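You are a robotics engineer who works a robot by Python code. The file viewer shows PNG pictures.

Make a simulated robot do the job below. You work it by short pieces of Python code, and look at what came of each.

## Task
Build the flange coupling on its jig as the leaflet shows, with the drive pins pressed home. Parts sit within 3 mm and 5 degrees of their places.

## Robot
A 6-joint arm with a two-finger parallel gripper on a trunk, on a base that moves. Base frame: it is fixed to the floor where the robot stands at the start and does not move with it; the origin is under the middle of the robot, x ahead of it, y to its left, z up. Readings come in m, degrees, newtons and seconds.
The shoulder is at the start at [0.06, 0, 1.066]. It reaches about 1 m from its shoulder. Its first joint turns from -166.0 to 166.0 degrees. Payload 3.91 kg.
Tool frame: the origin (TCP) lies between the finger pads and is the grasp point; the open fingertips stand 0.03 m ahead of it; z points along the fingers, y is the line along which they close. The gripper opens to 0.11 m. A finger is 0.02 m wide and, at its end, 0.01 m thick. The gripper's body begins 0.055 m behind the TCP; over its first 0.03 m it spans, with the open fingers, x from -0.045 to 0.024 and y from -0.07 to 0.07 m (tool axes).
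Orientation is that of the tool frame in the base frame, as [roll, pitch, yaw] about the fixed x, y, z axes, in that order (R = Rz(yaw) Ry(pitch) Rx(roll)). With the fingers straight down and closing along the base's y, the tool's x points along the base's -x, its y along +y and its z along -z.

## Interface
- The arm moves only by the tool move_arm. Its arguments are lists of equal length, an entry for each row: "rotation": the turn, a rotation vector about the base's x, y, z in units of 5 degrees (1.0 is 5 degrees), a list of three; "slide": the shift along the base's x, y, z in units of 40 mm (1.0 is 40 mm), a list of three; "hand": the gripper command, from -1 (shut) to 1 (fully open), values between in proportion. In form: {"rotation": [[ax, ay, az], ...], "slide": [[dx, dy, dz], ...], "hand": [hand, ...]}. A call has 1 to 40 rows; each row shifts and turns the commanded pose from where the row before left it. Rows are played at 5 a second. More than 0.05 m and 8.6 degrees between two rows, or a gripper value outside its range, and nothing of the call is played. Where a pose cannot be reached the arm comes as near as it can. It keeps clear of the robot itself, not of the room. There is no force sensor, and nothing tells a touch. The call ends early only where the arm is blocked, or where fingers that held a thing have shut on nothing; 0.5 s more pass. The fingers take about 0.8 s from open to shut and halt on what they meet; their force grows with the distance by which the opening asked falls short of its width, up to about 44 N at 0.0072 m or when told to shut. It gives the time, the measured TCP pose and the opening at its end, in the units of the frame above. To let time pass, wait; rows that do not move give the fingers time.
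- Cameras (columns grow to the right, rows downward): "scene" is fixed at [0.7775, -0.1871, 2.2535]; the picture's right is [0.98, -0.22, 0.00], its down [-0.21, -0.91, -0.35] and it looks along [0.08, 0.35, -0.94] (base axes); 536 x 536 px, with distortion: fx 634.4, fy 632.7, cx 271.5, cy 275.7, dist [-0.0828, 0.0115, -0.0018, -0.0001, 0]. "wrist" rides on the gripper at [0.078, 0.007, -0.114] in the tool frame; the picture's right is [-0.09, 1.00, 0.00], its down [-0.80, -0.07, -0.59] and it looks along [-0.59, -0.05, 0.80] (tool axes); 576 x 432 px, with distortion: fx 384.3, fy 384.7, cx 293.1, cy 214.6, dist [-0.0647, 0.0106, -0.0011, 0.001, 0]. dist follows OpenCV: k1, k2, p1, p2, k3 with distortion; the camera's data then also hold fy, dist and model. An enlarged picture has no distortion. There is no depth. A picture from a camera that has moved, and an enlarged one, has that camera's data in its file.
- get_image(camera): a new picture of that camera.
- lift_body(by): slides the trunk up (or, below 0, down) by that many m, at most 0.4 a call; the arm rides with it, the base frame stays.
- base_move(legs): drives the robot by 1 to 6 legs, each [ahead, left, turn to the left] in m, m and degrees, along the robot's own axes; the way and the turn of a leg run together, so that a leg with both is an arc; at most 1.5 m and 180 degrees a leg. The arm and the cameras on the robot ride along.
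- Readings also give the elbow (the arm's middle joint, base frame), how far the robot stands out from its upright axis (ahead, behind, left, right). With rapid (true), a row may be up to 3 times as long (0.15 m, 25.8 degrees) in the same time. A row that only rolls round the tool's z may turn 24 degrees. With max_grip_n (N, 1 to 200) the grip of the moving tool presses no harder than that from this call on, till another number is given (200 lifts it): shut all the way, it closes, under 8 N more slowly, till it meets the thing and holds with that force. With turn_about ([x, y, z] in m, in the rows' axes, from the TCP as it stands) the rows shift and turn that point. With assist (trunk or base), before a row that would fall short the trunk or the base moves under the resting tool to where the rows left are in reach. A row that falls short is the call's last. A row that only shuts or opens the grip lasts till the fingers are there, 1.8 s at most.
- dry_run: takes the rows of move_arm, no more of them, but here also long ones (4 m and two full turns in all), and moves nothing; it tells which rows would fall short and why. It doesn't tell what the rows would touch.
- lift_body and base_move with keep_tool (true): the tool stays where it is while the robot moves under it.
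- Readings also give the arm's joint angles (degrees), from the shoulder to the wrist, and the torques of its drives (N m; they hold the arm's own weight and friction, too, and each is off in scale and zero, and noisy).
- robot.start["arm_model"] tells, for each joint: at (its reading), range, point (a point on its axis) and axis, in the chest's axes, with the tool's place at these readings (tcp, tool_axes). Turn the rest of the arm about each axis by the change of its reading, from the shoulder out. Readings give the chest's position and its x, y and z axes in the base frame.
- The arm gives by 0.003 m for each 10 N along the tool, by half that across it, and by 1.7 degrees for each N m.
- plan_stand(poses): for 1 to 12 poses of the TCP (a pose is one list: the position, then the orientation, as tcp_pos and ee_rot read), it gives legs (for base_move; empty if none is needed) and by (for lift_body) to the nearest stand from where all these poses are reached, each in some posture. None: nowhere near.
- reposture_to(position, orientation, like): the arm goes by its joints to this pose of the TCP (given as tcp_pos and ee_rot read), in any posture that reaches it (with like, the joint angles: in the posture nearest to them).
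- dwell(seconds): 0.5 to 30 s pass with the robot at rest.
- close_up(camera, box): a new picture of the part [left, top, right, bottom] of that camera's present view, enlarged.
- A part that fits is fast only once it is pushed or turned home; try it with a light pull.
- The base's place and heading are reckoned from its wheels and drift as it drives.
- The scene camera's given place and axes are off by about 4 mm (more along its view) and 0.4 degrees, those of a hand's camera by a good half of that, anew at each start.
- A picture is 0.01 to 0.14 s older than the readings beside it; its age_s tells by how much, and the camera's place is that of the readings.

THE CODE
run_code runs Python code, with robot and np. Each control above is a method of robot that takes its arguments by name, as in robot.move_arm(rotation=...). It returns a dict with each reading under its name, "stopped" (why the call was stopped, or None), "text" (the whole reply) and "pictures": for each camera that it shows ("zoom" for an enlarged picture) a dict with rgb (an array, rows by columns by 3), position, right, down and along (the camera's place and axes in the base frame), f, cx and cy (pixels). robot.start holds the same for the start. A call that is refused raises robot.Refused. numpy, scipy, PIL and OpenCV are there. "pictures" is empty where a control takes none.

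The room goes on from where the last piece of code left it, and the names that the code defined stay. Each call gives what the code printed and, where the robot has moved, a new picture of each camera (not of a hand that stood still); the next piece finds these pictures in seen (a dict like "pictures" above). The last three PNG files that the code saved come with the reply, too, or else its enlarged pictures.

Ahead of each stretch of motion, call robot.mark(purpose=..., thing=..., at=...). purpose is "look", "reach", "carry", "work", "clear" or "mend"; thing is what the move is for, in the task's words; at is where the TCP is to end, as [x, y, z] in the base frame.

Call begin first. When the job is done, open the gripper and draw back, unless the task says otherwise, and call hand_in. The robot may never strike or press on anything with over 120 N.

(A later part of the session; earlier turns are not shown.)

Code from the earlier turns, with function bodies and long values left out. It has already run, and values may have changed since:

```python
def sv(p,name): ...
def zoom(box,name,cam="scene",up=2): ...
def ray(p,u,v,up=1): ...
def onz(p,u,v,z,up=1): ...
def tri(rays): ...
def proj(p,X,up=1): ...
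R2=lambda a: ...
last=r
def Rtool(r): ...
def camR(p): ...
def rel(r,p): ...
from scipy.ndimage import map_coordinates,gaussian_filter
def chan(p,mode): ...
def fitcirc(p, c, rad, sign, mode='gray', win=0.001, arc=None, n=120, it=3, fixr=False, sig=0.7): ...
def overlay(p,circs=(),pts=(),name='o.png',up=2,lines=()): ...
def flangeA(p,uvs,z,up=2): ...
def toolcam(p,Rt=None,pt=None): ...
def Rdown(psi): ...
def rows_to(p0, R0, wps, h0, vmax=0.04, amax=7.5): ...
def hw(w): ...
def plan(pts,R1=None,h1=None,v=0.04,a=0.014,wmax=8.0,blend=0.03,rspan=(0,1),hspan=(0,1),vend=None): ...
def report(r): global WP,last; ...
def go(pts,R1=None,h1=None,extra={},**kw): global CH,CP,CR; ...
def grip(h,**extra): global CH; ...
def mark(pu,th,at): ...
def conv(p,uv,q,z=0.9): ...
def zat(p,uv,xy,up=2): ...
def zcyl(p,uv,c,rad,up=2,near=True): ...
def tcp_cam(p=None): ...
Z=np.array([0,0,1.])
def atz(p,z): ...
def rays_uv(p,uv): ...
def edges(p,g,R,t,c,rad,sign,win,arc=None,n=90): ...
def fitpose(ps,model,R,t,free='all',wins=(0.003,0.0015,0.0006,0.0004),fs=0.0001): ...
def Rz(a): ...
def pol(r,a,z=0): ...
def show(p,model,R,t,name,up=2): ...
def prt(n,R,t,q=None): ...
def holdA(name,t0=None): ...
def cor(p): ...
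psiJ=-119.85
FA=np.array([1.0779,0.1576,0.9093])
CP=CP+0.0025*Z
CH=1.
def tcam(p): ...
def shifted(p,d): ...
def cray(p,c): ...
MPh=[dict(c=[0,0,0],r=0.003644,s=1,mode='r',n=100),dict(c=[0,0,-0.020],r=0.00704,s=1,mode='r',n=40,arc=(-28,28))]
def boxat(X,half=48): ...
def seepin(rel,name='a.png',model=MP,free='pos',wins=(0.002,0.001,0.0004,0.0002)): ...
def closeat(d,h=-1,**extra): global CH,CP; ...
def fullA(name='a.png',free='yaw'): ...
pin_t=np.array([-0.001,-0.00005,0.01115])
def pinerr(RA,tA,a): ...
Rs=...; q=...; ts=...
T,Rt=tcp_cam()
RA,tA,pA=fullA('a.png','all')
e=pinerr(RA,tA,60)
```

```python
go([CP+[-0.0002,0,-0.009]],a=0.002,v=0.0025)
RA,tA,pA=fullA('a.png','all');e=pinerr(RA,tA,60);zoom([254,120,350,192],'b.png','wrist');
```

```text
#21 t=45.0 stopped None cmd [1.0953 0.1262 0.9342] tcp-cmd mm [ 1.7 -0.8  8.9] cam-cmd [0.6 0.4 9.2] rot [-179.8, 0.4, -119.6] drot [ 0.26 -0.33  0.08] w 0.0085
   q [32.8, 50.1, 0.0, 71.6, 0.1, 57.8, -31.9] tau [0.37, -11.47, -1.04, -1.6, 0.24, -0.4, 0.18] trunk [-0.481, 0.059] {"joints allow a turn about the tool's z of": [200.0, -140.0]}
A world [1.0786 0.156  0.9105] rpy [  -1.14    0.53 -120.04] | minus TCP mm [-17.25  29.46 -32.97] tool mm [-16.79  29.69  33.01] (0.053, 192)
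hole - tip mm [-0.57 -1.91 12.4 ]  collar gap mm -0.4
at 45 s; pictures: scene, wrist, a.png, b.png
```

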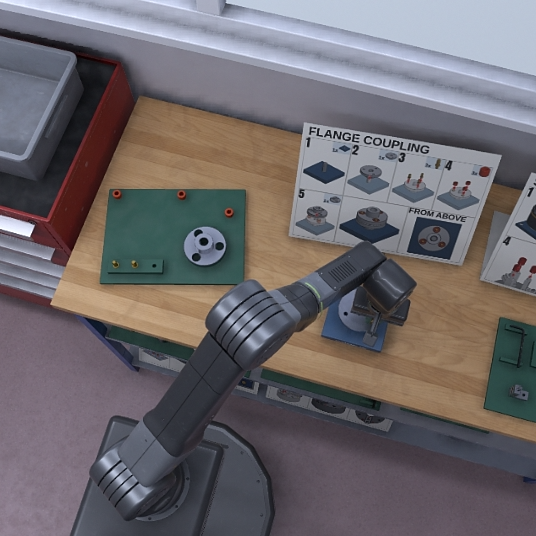

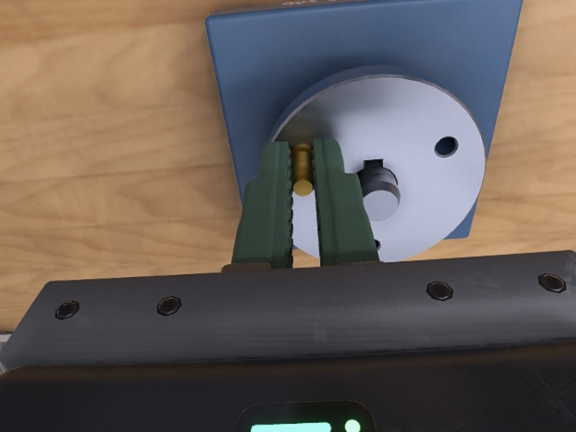

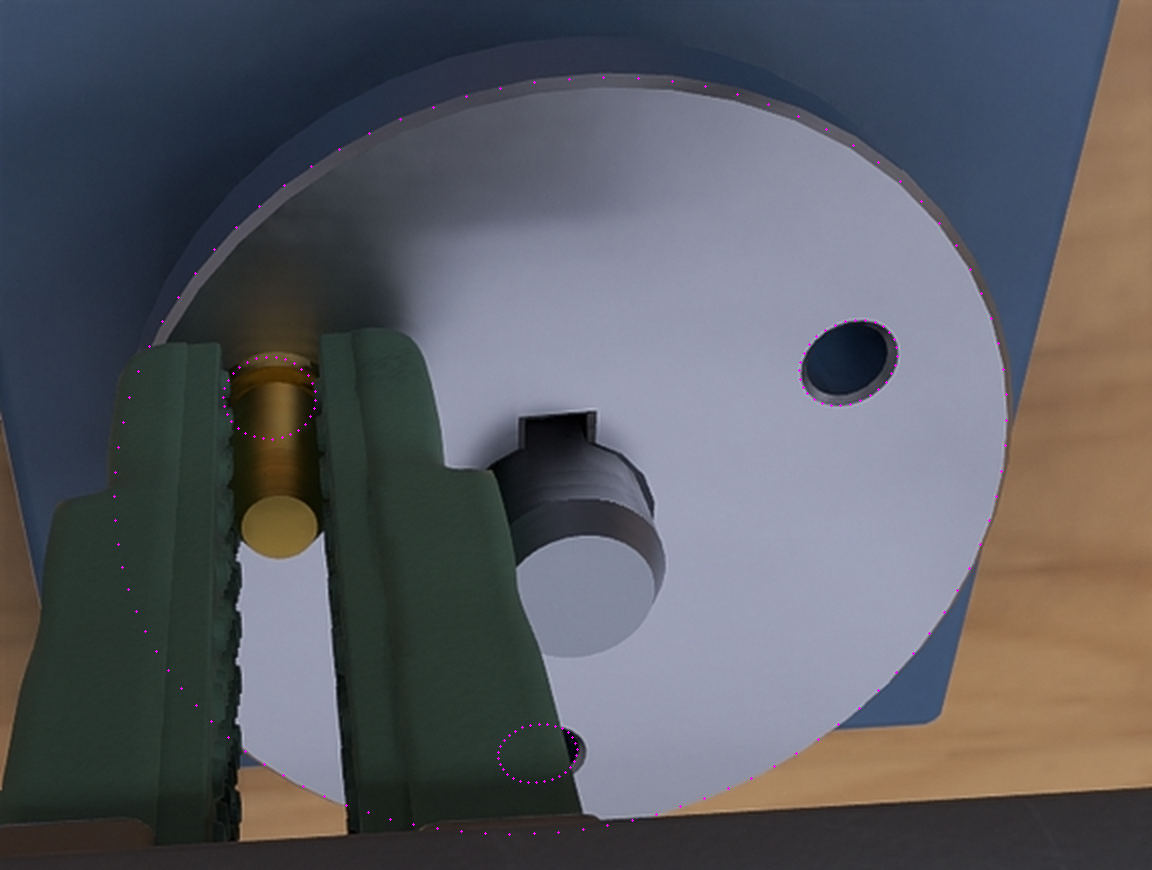

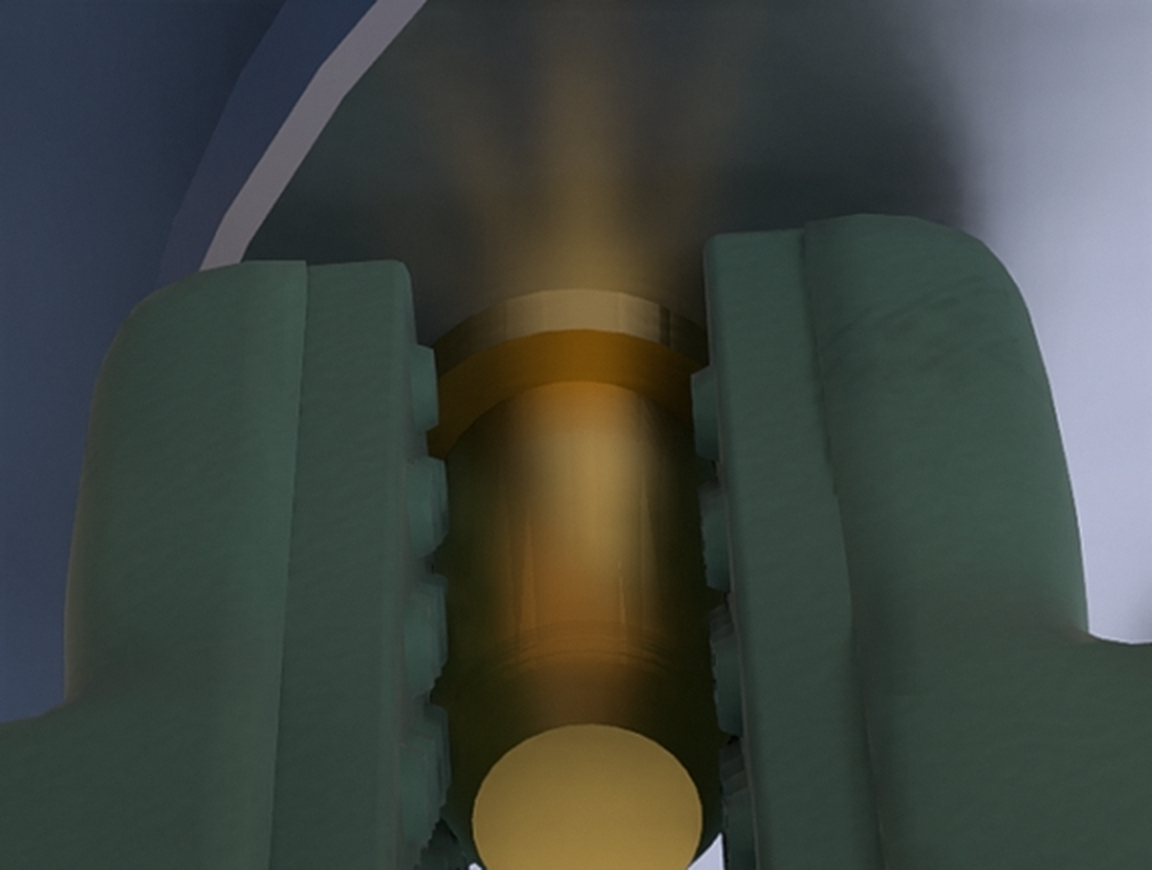

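```python
from scipy.ndimage import sobel
def coarse(p,model,R,t,rng=(0.003,0.003,0.003),step=0.0003):
    a=np.array(p['rgb']).astype(float)
    gx=np.stack([gaussian_filter(a[...,k],1.2,order=(0,1)) for k in range(3)],-1);gy=np.stack([gaussian_filter(a[...,k],1.2,order=(1,0)) for k in range(3)],-1)
    X=[];N=[]
    for m in model:
        arc=m.get('arc') or (0,357);an=np.radians(np.linspace(arc[0],arc[1],max(12,m.get('n',60)//2)));d=np.c_[np.cos(an),np.sin(an),0*an]
        X.append((np.array(m['c'])+m['r']*d)@R.T);N.append(d@R.T)
    X=np.vstack(X);N=np.vstack(N);tg=np.cross(N,R[:,2]);tt=proj(p,X+t+1e-4*tg)-proj(p,X+t);tt/=np.linalg.norm(tt,axis=1)[:,None];nn=np.c_[tt[:,1],-tt[:,0]]
    g=[np.arange(-r_,r_+1e-9,step) if r_>0 else np.array([0.]) for r_ in rng];D=np.array(np.meshgrid(*g)).reshape(3,-1).T
    uv=np.rint(proj(p,(X[None]+t+D[:,None]).reshape(-1,3))).astype(int).reshape(len(D),-1,2)
    ok=(uv[...,0]>=0)&(uv[...,0]<a.shape[1])&(uv[...,1]>=0)&(uv[...,1]<a.shape[0]);u=np.clip(uv[...,0],0,a.shape[1]-1);v=np.clip(uv[...,1],0,a.shape[0]-1)
    s=np.abs(gx[v,u]*nn[None,:,0,None]+gy[v,u]*nn[None,:,1,None]).max(-1);sc=(np.log1p(s/2)*ok).sum(1)
    return t+D[np.argmax(sc)]
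def modelA(holes): return [dict(c=[0,0,0],r=0.049,s=0,n=200),dict(c=[0,0,-0.001],r=0.04997,s=0,n=80,arc=(-80,80))]+[dict(c=pol(0.035,a),r=0.00493,s=-1) for a in holes]
SH=dict(c=[0,0,0.014],r=0.008,s=0,n=100)
def fullA(name='a.png',free='yaw',holes=(180,60,-60),extra=[]):
    T,Rt=tcp_cam();uv=proj(cor(WP),np.array([FA+pol(0.056,a) for a in range(0,360,15)]))
    lo=np.maximum(uv.min(0),0);hi=np.minimum(uv.max(0),[576,432]);p=zoom([float(x) for x in (*lo,*hi)],name,'wrist')
    M=modelA(holes)+extra
    t=coarse(cor(p),M+[SH],Rz(psiF),FA)
    R,t,q=fitpose(cor(p),M,Rz(psiF),t,free,wins=(0.0005,0.0005,0.0003,0.0003));prt('A',R,t,q)
    Rs,ts,q=fitpose(cor(p),[SH],Rz(psiF),t,'pos',wins=(0.0006,0.0003,0.0002));print('   shaft top - flange mm',np.round((ts+0.014*Z-t)*1e3,2),q)
    show(cor(p),M+[SH],R,t,name);return R,t,p
FA=np.array([1.0786,0.157,0.9103]);psiF=-119.1
RA,tA,pA=fullA('a.png','all',(180,-60));e=pinerr(RA,tA,60)
```

```text
A world [1.0785 0.1573 0.9098] rpy [  -0.3     0.22 -119.13] | minus TCP mm [-17.37  30.77 -33.68] tool mm [-17.86  30.45  33.72] (0.028, 281)
   shaft top - flange mm [-0.21  0.18 14.09] (0.014, 73)
hole - tip mm [-0.22 -0.32 12.23]  collar gap mm -0.23
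at 45 s; pictures: a.png
```

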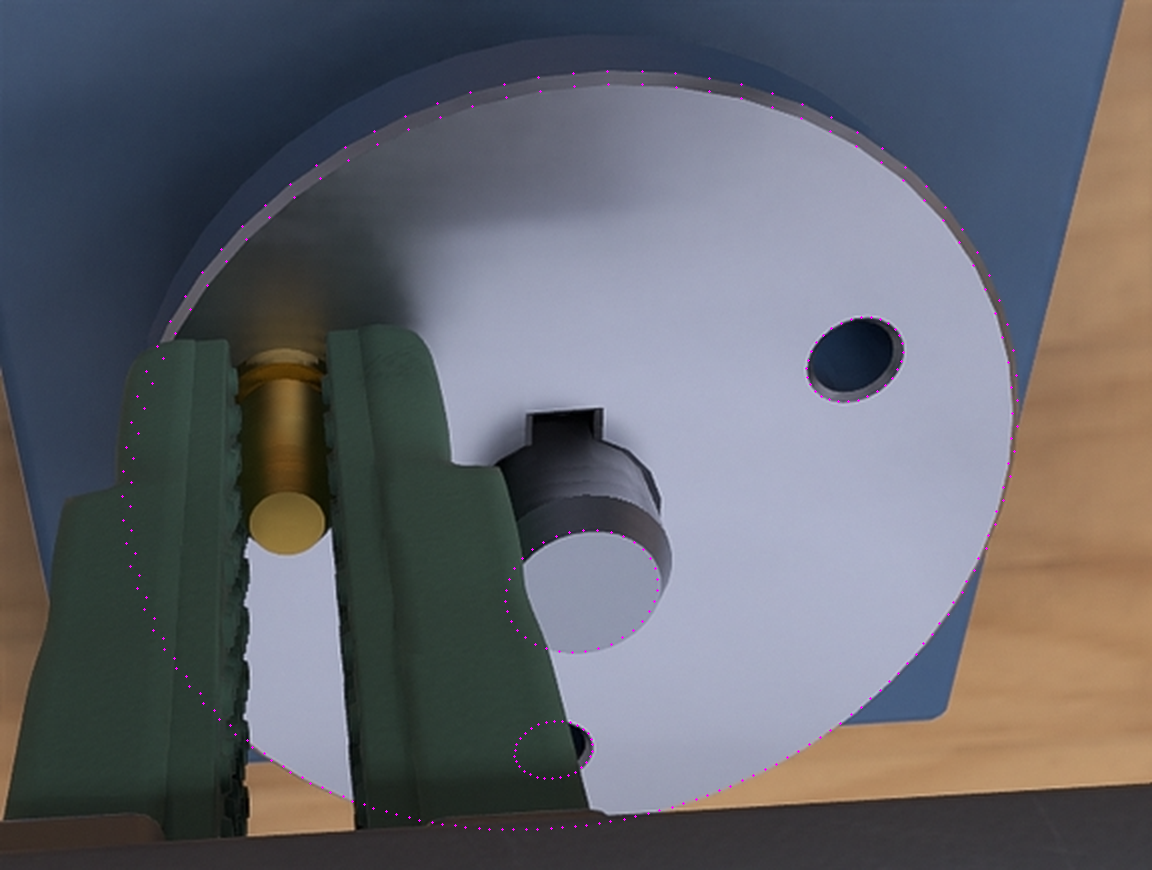

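```python
def zrows(dz,hand=None,xy=None):
    global CP,CH
    hand=[CH]*len(dz) if hand is None else hand
    S=np.array([[0,0,d] for d in dz],float)*1e-3
    if xy is not None: S[0,:2]=xy[:2]
    r=robot.move_arm(rotation=[[0,0,0]]*len(dz),slide=(S/0.04).tolist(),hand=[float(h) for h in hand]);CP=CP+S.sum(0);CH=hand[-1];report(r)
zrows([-2,0,3,4,3.5,2.5])
RA,tA,pA=fullA('a.png','all',(180,-60));e=pinerr(RA,tA,60);zoom([254,120,350,192],'b.png','wrist');
```

```text
#22 t=46.7 stopped None cmd [1.0953 0.1262 0.9452] tcp-cmd mm [ 0.7  0.6 -1.9] cam-cmd [-0.1 -0.3 -0.4] rot [-180.0, 0.1, -119.6] drot [ 0.04 -0.11  0.05] w 0.0085
   q [32.8, 49.8, 0.0, 71.9, 0.1, 58.1, -31.8] tau [1.17, -25.82, -1.38, -7.6, -1.28, -0.06, 0.18] trunk [-0.481, 0.059] {"joints allow a turn about the tool's z of": [200.0, -140.0]}
A world [1.0779 0.1568 0.9105] rpy [   0.57   -0.37 -119.74] | minus TCP mm [-17.24  30.93 -34.36] tool mm [-18.22  30.38  34.35] (0.026, 283)
   shaft top - flange mm [ 0.26 -0.   13.89] (0.015, 68)
hole - tip mm [-0.23 -0.17 12.2 ]  collar gap mm -0.2
at 47 s; pictures: scene, wrist, a.png, b.png
```

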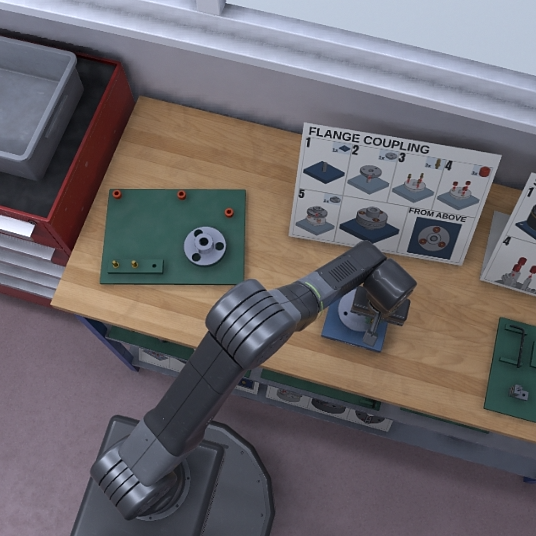

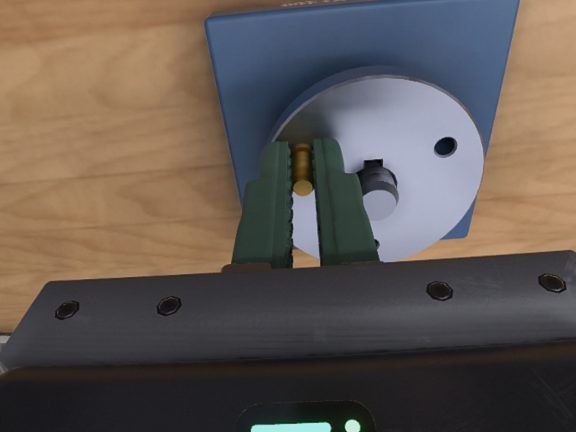

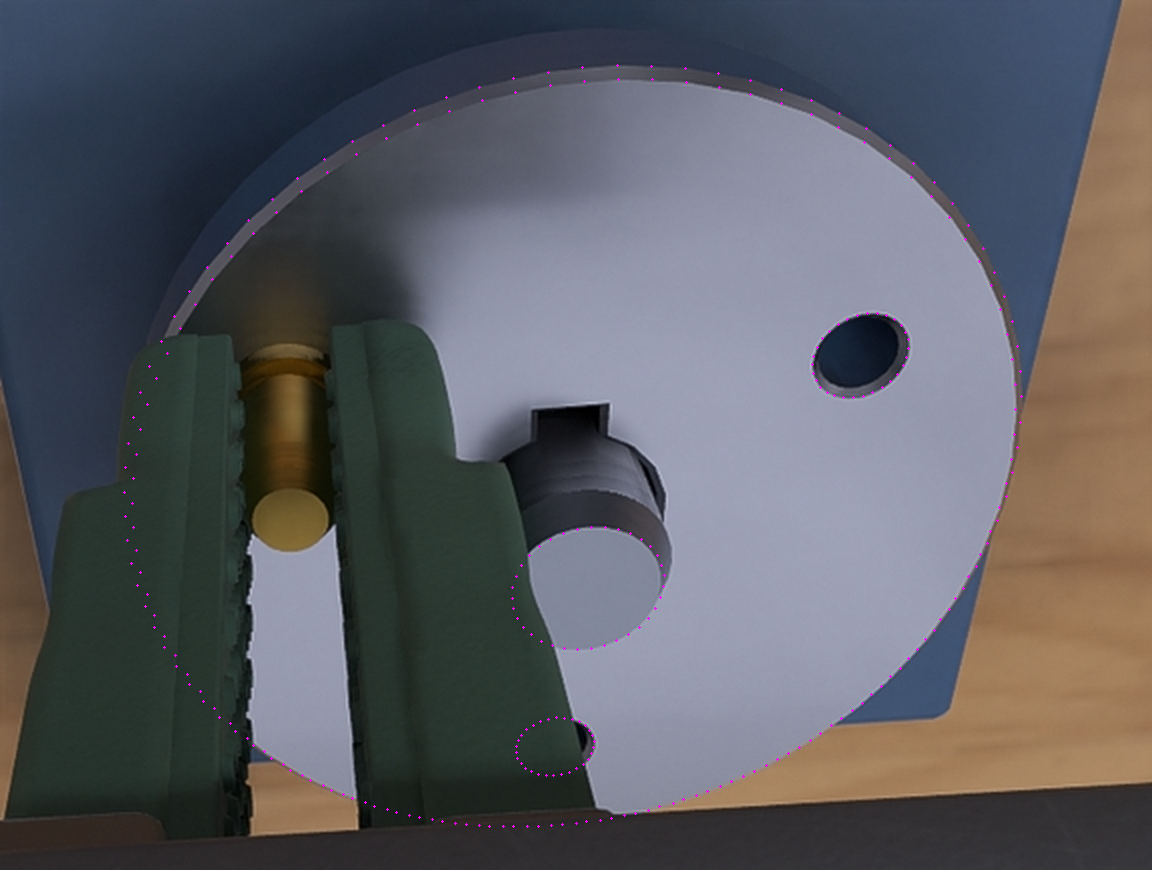

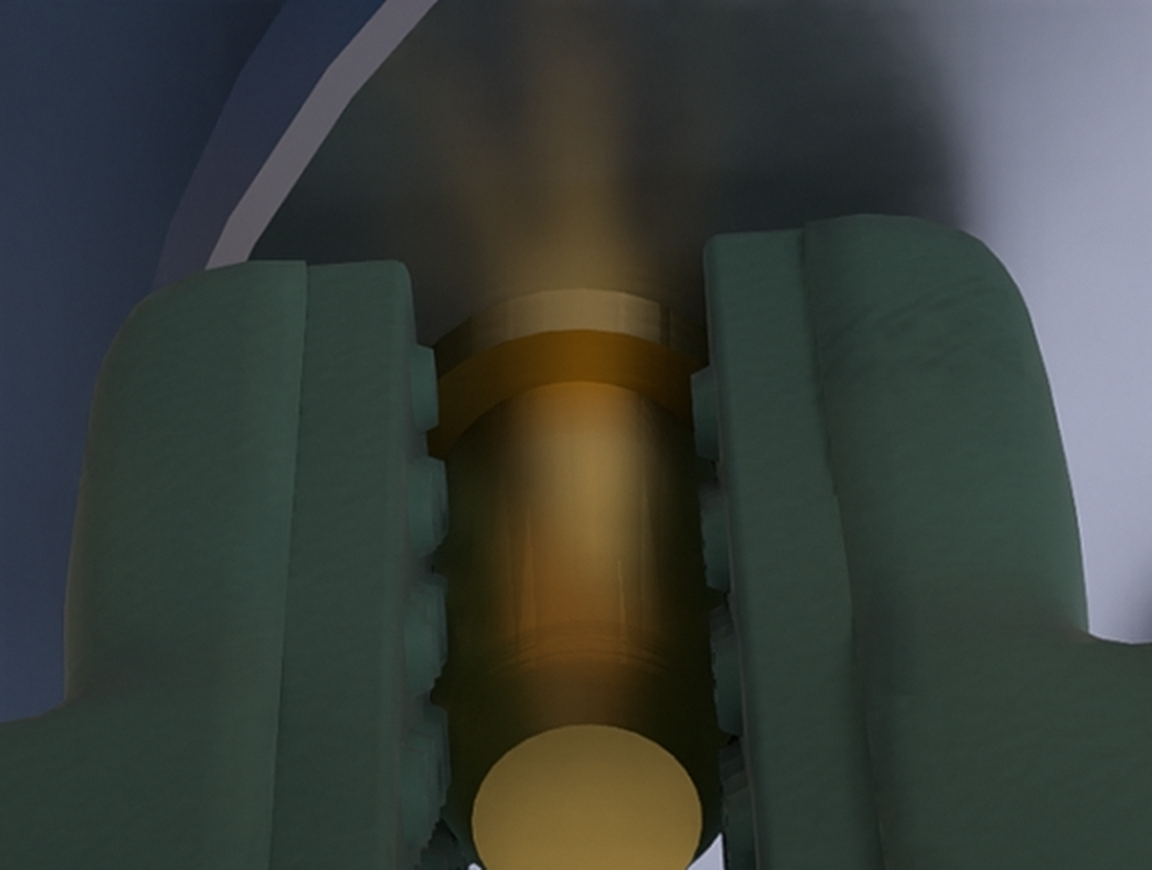

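```python
def release_and_reach(G,w0=0.019,w1=0.024,thing="drive pin",nxt="drive pin",dz=-2,R1=None,ztop=0.99):
    mark("clear",thing,atz(CP,ztop))
    zrows([dz,0],[CH,hw(w0)])
    assert last['grip_width']>w0-0.003
    mark("reach",nxt,G)
    go([atz(CP,ztop),atz(G,0.965),G],R1=R1,h1=hw(w1),hspan=(0.2,0.3),rspan=(0.1,0.85),blend=0.024,a=0.010)
G2=np.array([0.6027,0.3925,0.907])
release_and_reach(G2)
Rp,tp,p=seepin([0,0,-0.0114]);
```

```text
#23 t=47.6 stopped None cmd [1.0953 0.1262 0.9432] tcp-cmd mm [ 0.5 -1.  -0. ] cam-cmd [-0.1 -1.6  0.9] rot [-180.0, 0.2, -119.6] drot [0.17 0.06 0.08] w 0.0196
   q [32.9, 49.9, 0.0, 71.9, 0.1, 58.0, -31.8] tau [-0.66, -23.14, -1.35, -7.64, -0.94, -0.02, 0.23] trunk [-0.481, 0.059] {"joints allow a turn about the tool's z of": [200.0, -140.0]}
#24 t=52.5 stopped None cmd [0.6027 0.3925 0.907 ] tcp-cmd mm [-0.2  0.1 -1. ] cam-cmd [-0.1 -0.4 -0.2] rot [-179.7, 0.1, -119.7] drot [-0.08 -0.29  0.05] w 0.0234
   q [-30.9, 45.0, 0.0, 91.1, -0.4, 43.9, 32.3] tau [0.26, -20.36, -1.12, -5.41, -0.52, -0.22, 0.15] trunk [-0.481, 0.059] {"joints allow a turn about the tool's z of": [140.0, -200.0]}
pin world [0.6023 0.3922 0.8963] rpy [   0.     0.  -119.8] | minus TCP mm [ -0.31   0.14 -10.5 ] tool mm [ 0.04  0.4  10.5 ] (0.013, 180)
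at 53 s; pictures: scene, wrist, a.png
```

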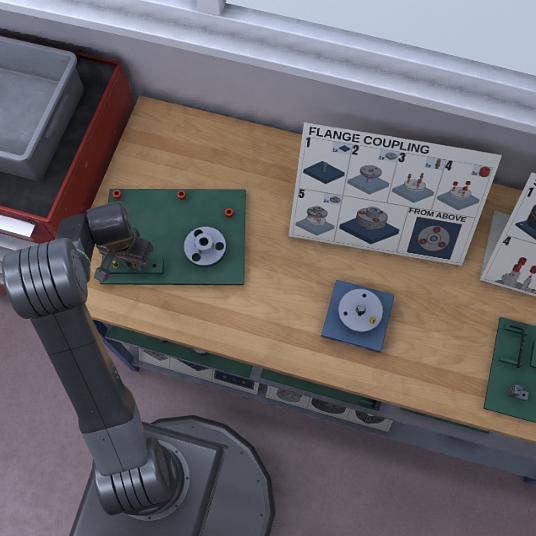

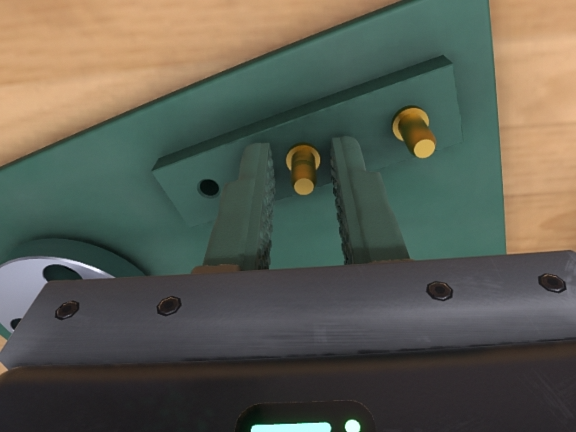

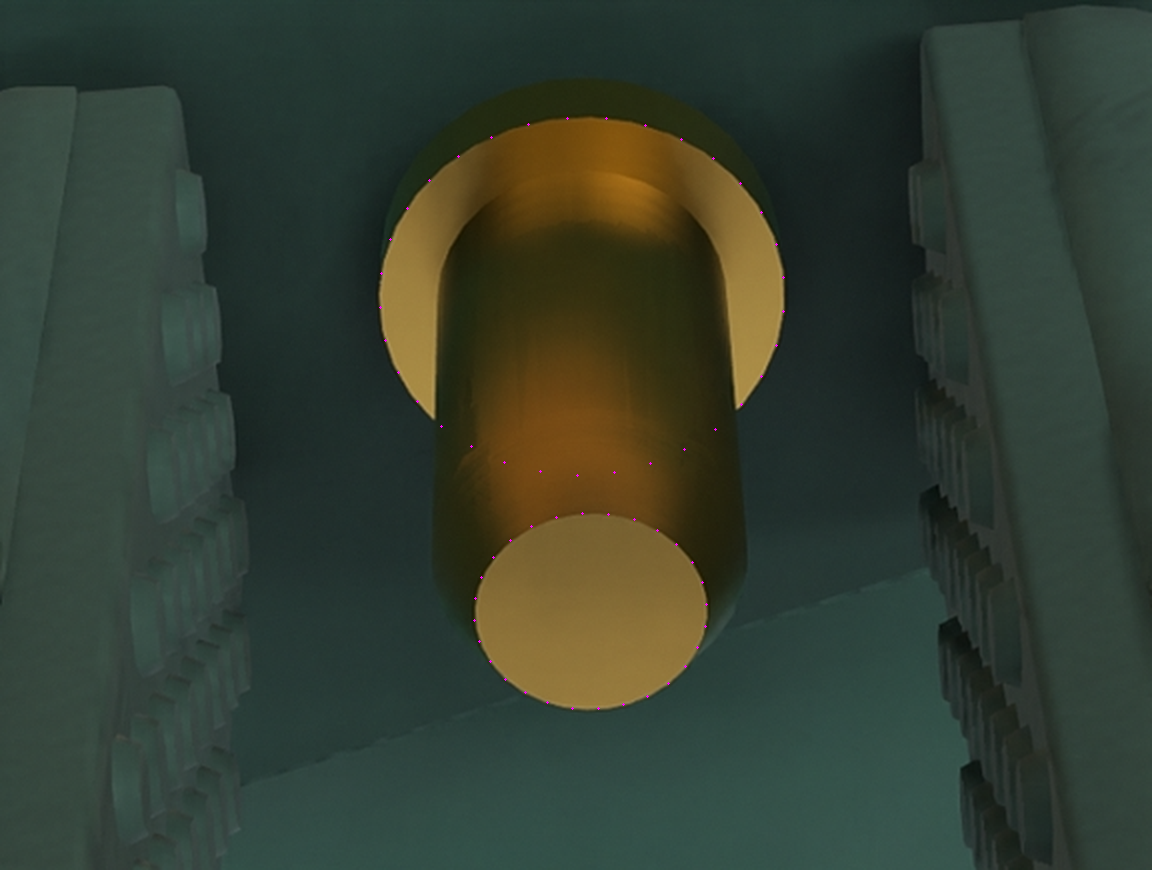

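```python
def pick_and_carry_pin(d,a,holes):
    global pin_t,pin_ax,RA,tA,pA
    closeat(d)
    assert 0.0075<last['grip_width']<0.0098
    Rp,tp,p=seepin([0,0,-0.0111],'c.png',MPh);T,Rt=tcp_cam();pin_t=Rt.T@(tp-T);pin_ax=Rt.T@(-Z)
    h=np.array([1.0783,0.1571,0.91])+pol(0.035,-119.6+a)-Rdown(psiJ)@np.r_[pin_t[:2],0]
    mark("carry","drive pin",atz(h,0.943))
    go([atz(CP,0.988),atz(h,0.988),atz(h,0.9605)],blend=0.03,a=0.007,v=0.035)
    assert last['stopped'] is None
    RA,tA,pA=fullA('a.png','yaw',holes);zoom([254,120,350,192],'b.png','wrist');return pinerr(RA,tA,a)
def pinerr(RA,tA,a):
    T,Rt=tcp_cam();hole=tA+RA@pol(0.035,a);tip=T+Rt@(pin_t+0.035*pin_ax);e=hole-tip
    print('hole - tip mm',np.round(e*1e3,2),' collar gap mm',round((0.012-e[2])*1e3,2));return e
psiF=-119.6
e=pick_and_carry_pin([-0.0003,0.0001,0.0006],180,(180,-60))
```

```text
#25 t=53.4 stopped None cmd [0.6024 0.3926 0.9076] tcp-cmd mm [ 0.3 -0.9 -1.2] cam-cmd [-0.1  0.3 -0.4] rot [-179.7, 0.1, -119.7] drot [-0.17 -0.3   0.11] w 0.0086
   q [-30.9, 44.9, 0.0, 91.0, -0.5, 44.1, 32.3] tau [0.22, -20.51, -1.23, -5.32, -0.54, -0.13, 0.17] trunk [-0.481, 0.059] {"joints allow a turn about the tool's z of": [140.0, -200.0]}
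pin world [0.6022 0.3925 0.8956] rpy [   0.      0.   -119.74] | minus TCP mm [ -0.12  -0.47 -11.63] tool mm [ 0.47 -0.06 11.63] (0.014, 135)
#26 t=59.0 stopped None cmd [1.0958 0.188  0.9605] tcp-cmd mm [0.  1.2 0.4] cam-cmd [ 1.5 -0.6  1.7] rot [-179.7, 0.1, -119.7] drot [-0.12 -0.2   0.05] w 0.0086
   q [27.6, 51.3, 0.0, 65.6, -0.2, 62.8, -26.4] tau [0.17, -24.54, -1.58, -8.11, -0.94, -0.04, 0.21] trunk [-0.481, 0.059] {"joints allow a turn about the tool's z of": [190.0, -140.0]}
A world [1.0794 0.1558 0.9109] rpy [   0.      0.   -119.86] | minus TCP mm [-17.82 -31.55 -51.29] tool mm [36.23 -0.01 51.29] (0.029, 235)
   shaft top - flange mm [ 0.15  0.43 14.13] (0.014, 96)
hole - tip mm [-0.19 -0.78 -4.66]  collar gap mm 16.66
at 59 s; pictures: scene, wrist, c.png, a.png, b.png
```

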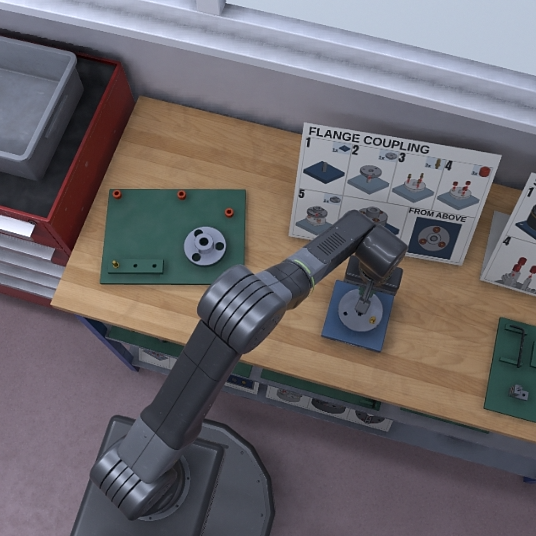

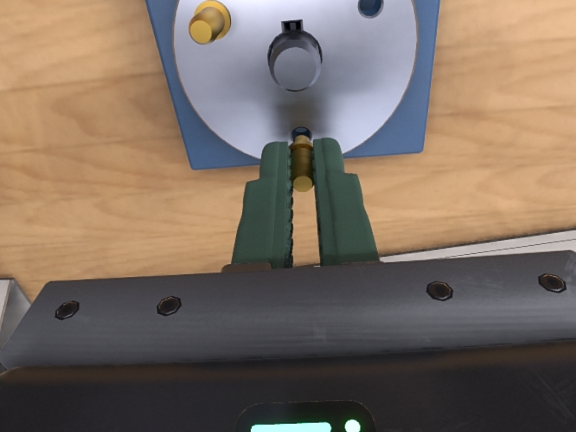

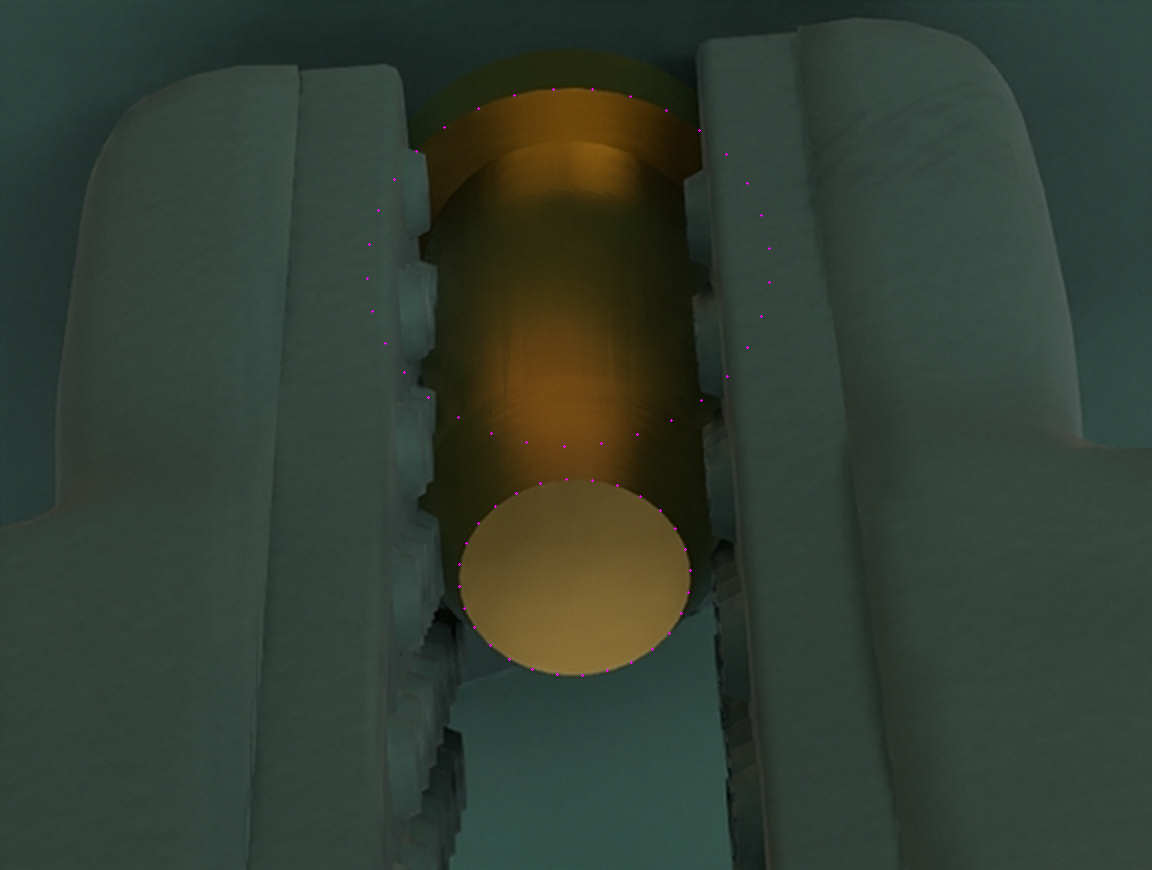

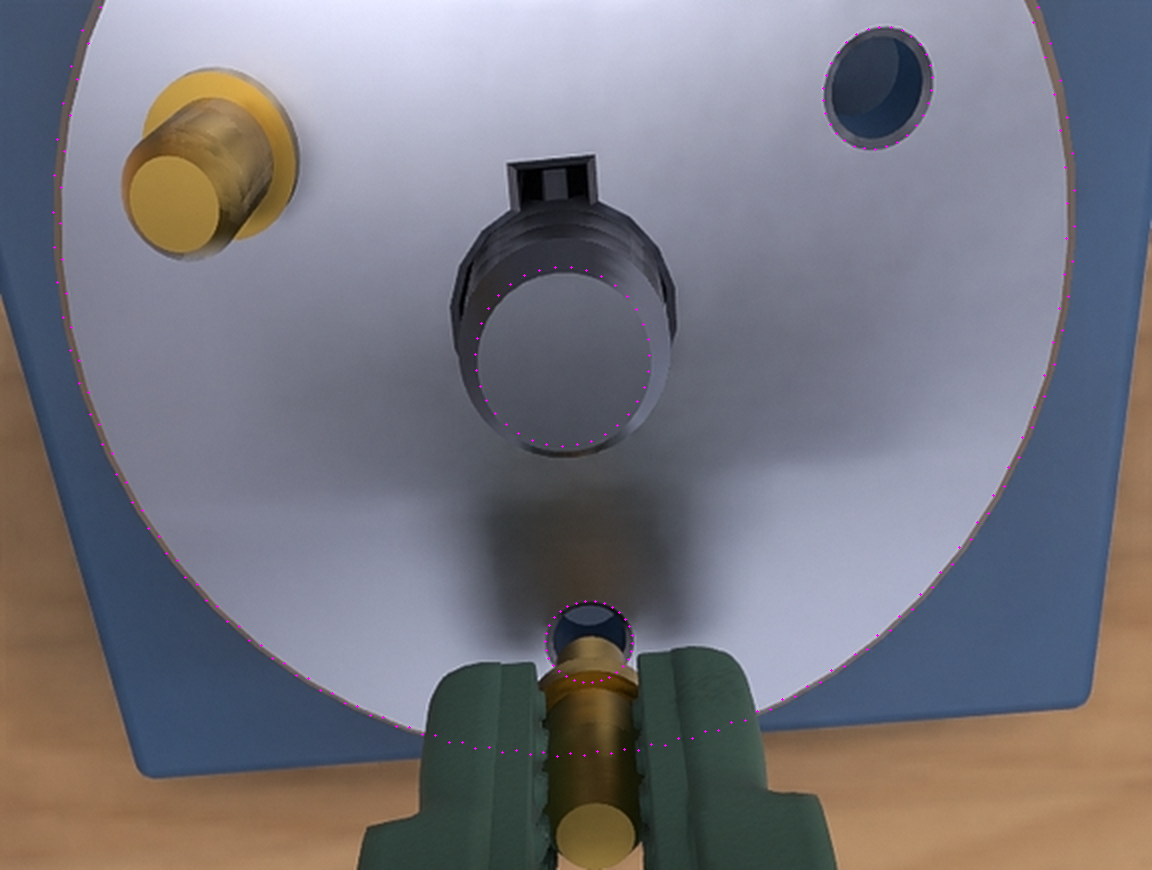

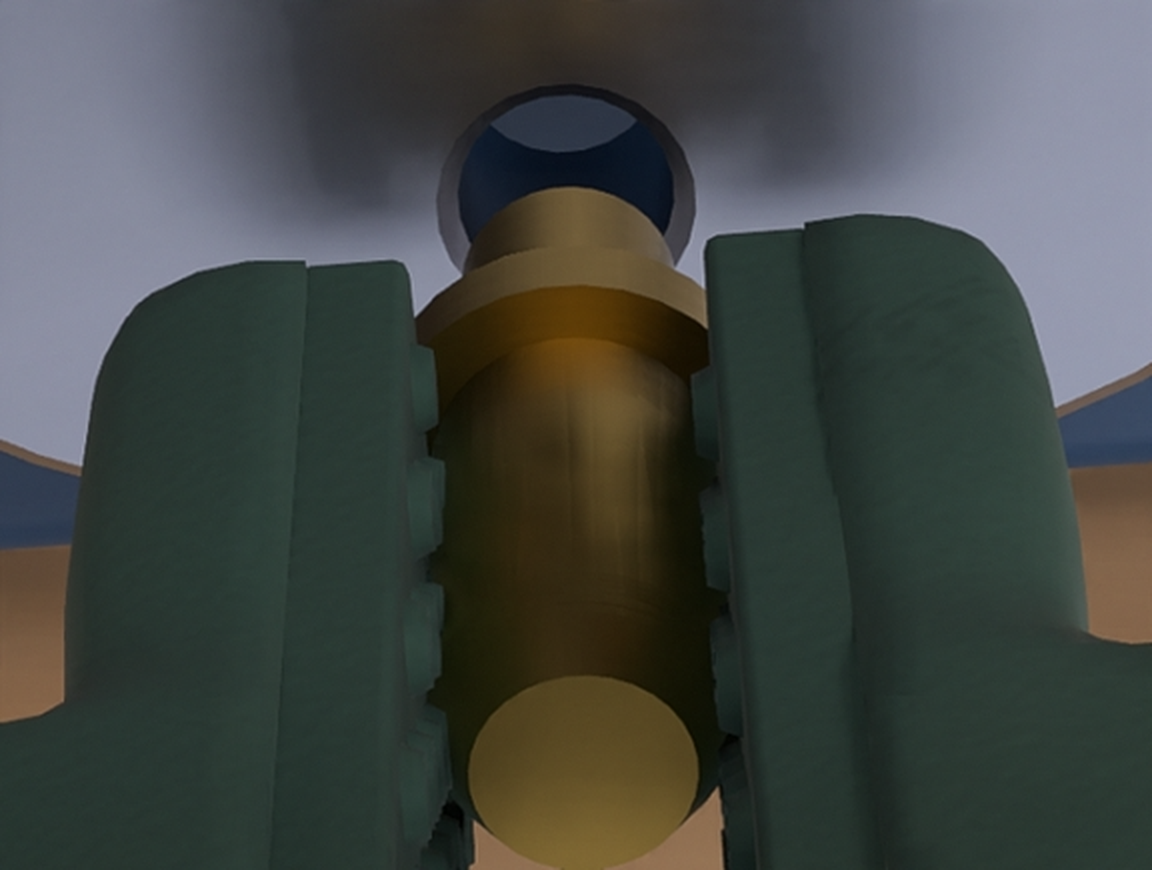

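```python
def pinheight(RA,tA,a,p=None):
    X=tA+RA@pol(0.035,a,0.023)
    if p is None: p=robot.close_up(camera='wrist',box=boxat(X-0.01*Z))['pictures']['zoom']
    c=fitcirc(cor(p),X,0.003644,1,mode='rb',win=0.0008)
    b=tA+RA@pol(0.035,a);uv=proj(cor(p),c[0],2)[0];Y=zat(cor(p),uv,b)
    print('pin at',a,'top above flange mm',np.round((Y-b)*1e3,2),'r',round(c[1]*1e3,3))
pinheight(RA,tA,60)
def start_pin(e,a,holes):
    global RA,tA,pA
    go([CP+[e[0],e[1],-0.0025],CP+[e[0],e[1],e[2]-0.005]],blend=0.002,a=0.003,v=0.003)
    RA,tA,pA=fullA('a.png','all',holes);zoom([254,120,350,192],'b.png','wrist');return pinerr(RA,tA,a)
zseat=CP[2]+e[2]-0.012;print(zseat)
e=start_pin(e,180,(180,-60))
```

```text
pin at 60 top above flange mm [-0.    0.05 23.43] r 3.623
0.9438386117999608
#27 t=60.2 stopped None cmd [1.0956 0.1872 0.9508] tcp-cmd mm [0.9 0.7 1.5] cam-cmd [-0.3 -0.4  1.5] rot [-179.8, 0.2, -119.7] drot [-0.01 -0.08  0.05] w 0.0086
   q [27.7, 51.9, 0.0, 65.9, -0.1, 61.8, -26.5] tau [0.94, -21.58, -1.21, -6.13, -0.79, 0.01, 0.21] trunk [-0.481, 0.059] {"joints allow a turn about the tool's z of": [200.0, -140.0]}
A world [1.0775 0.156  0.9095] rpy [   0.05    0.01 -120.25] | minus TCP mm [-17.84 -30.77 -42.89] tool mm [35.59  0.24 42.86] (0.028, 220)
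   shaft top - flange mm [ 0.16  0.38 14.12] (0.011, 93)
hole - tip mm [ 0.09 -0.2   3.74]  collar gap mm 8.26
at 60 s; pictures: scene, wrist, a.png, b.png
```

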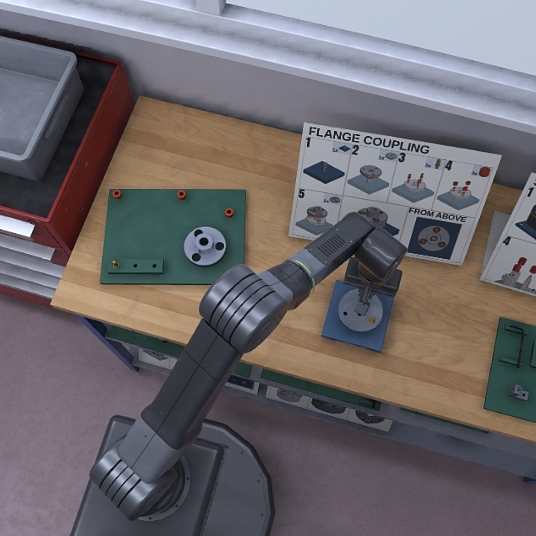

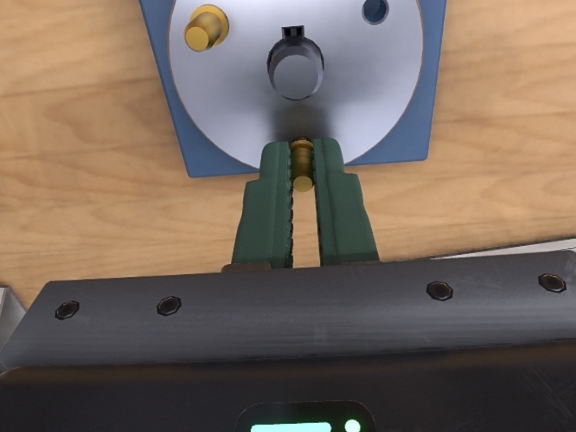

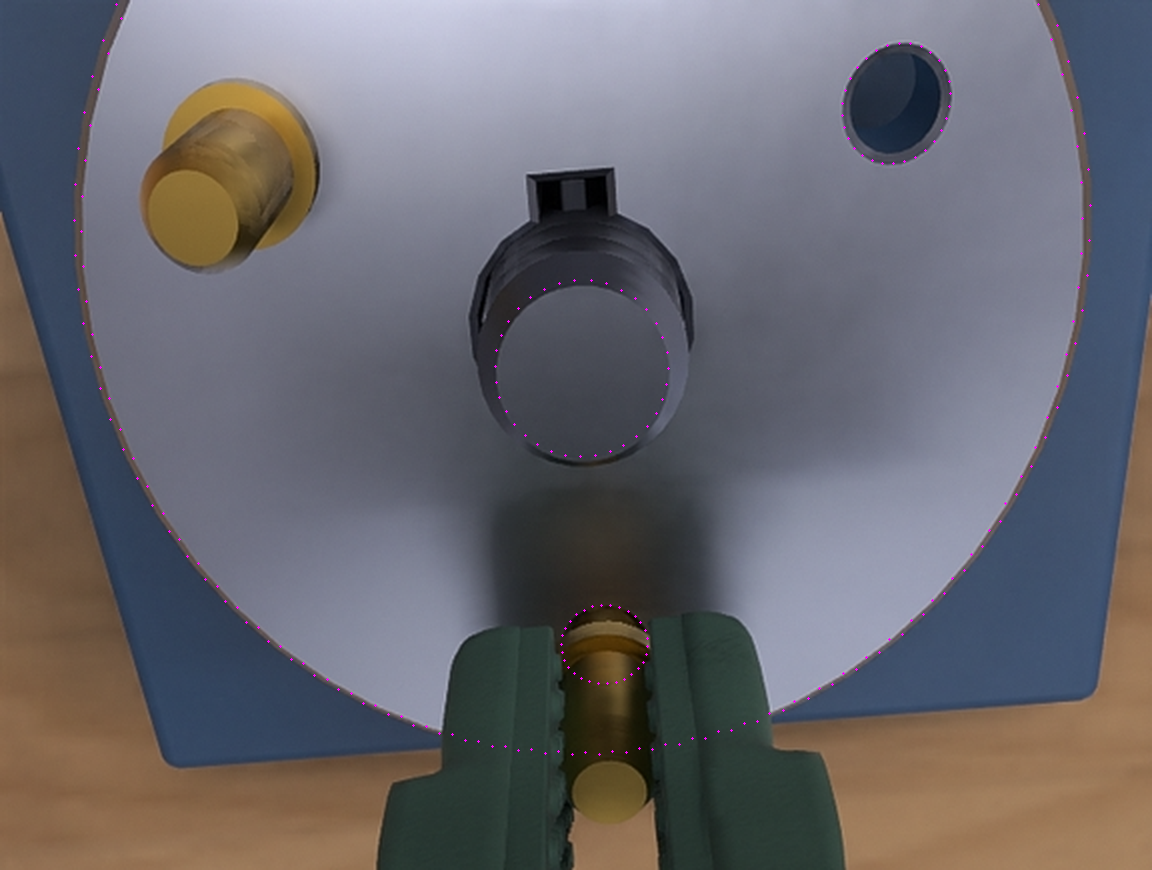

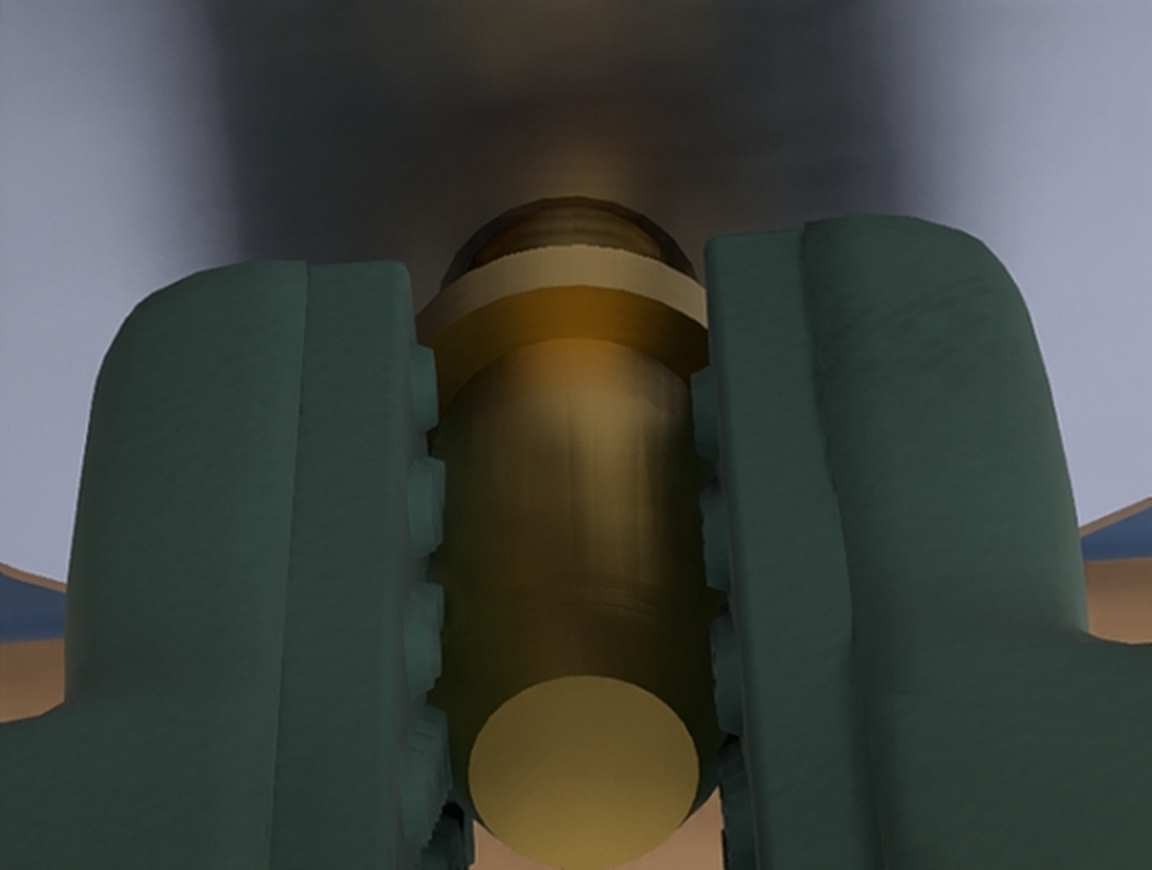

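```python
def press_pin(a,holes):
    global RA,tA,pA
    mark("work","drive pin",atz(CP,zseat))
    go([atz(CP,zseat-0.011)],a=0.0025,v=0.003)
    RA,tA,pA=fullA('a.png','all',holes);e=pinerr(RA,tA,a)
    if 0.012-e[2]>0.0008 or last['stopped']: return e
    go([atz(CP,zseat+0.002)],a=0.003,v=0.005)
    RA,tA,pA=fullA('a.png','all',holes);zoom([254,120,350,192],'b.png','wrist');return pinerr(RA,tA,a)
e=press_pin(180,(-60,))
pinheight(RA,tA,60)
```

```text
#28 t=61.8 stopped None cmd [1.0956 0.1872 0.9328] tcp-cmd mm [ 0.5  0.7 10.8] cam-cmd [-0.2  1.1 11.7] rot [-179.6, 0.4, -119.7] drot [ 0.06 -0.3  -0.03] w 0.0086
   q [27.7, 52.8, 0.0, 66.0, -0.2, 60.7, -26.5] tau [1.87, -10.12, -0.94, -0.81, 0.04, -0.17, 0.15] trunk [-0.481, 0.059] {"joints allow a turn about the tool's z of": [200.0, -140.0]}
A world [1.0777 0.1577 0.9106] rpy [  -0.04   -1.1  -118.69] | minus TCP mm [-17.7  -30.6  -33.87] tool mm [35.47  0.24 33.75] (0.035, 169)
   shaft top - flange mm [-0.27 -0.27 13.64] (0.011, 95)
hole - tip mm [-0.78  0.37 12.09]  collar gap mm -0.09
#29 t=62.8 stopped None cmd [1.0956 0.1872 0.9458] tcp-cmd mm [ 0.6  0.3 -1.9] cam-cmd [ 0.3 -0.9 -1.1] rot [-179.9, 0.0, -119.8] drot [-0.06 -0.11 -0.07] w 0.0086
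   q [27.6, 52.6, 0.0, 66.1, -0.2, 61.2, -26.4] tau [0.55, -25.89, -1.21, -8.13, -1.15, -0.14, 0.14] trunk [-0.481, 0.059] {"joints allow a turn about the tool's z of": [200.0, -140.0]}
A world [1.0778 0.1555 0.91  ] rpy [   0.13    0.24 -120.69] | minus TCP mm [-18.05 -30.77 -34.71] tool mm [35.68  0.37 34.71] (0.029, 200)
   shaft top - flange mm [ 0.1   0.31 14.09] (0.013, 94)
hole - tip mm [ 0.09 -0.29 12.07]  collar gap mm -0.07
pin at 60 top above flange mm [-0.    0.03 23.47] r 3.625
at 63 s; pictures: scene, wrist, a.png, b.png
```

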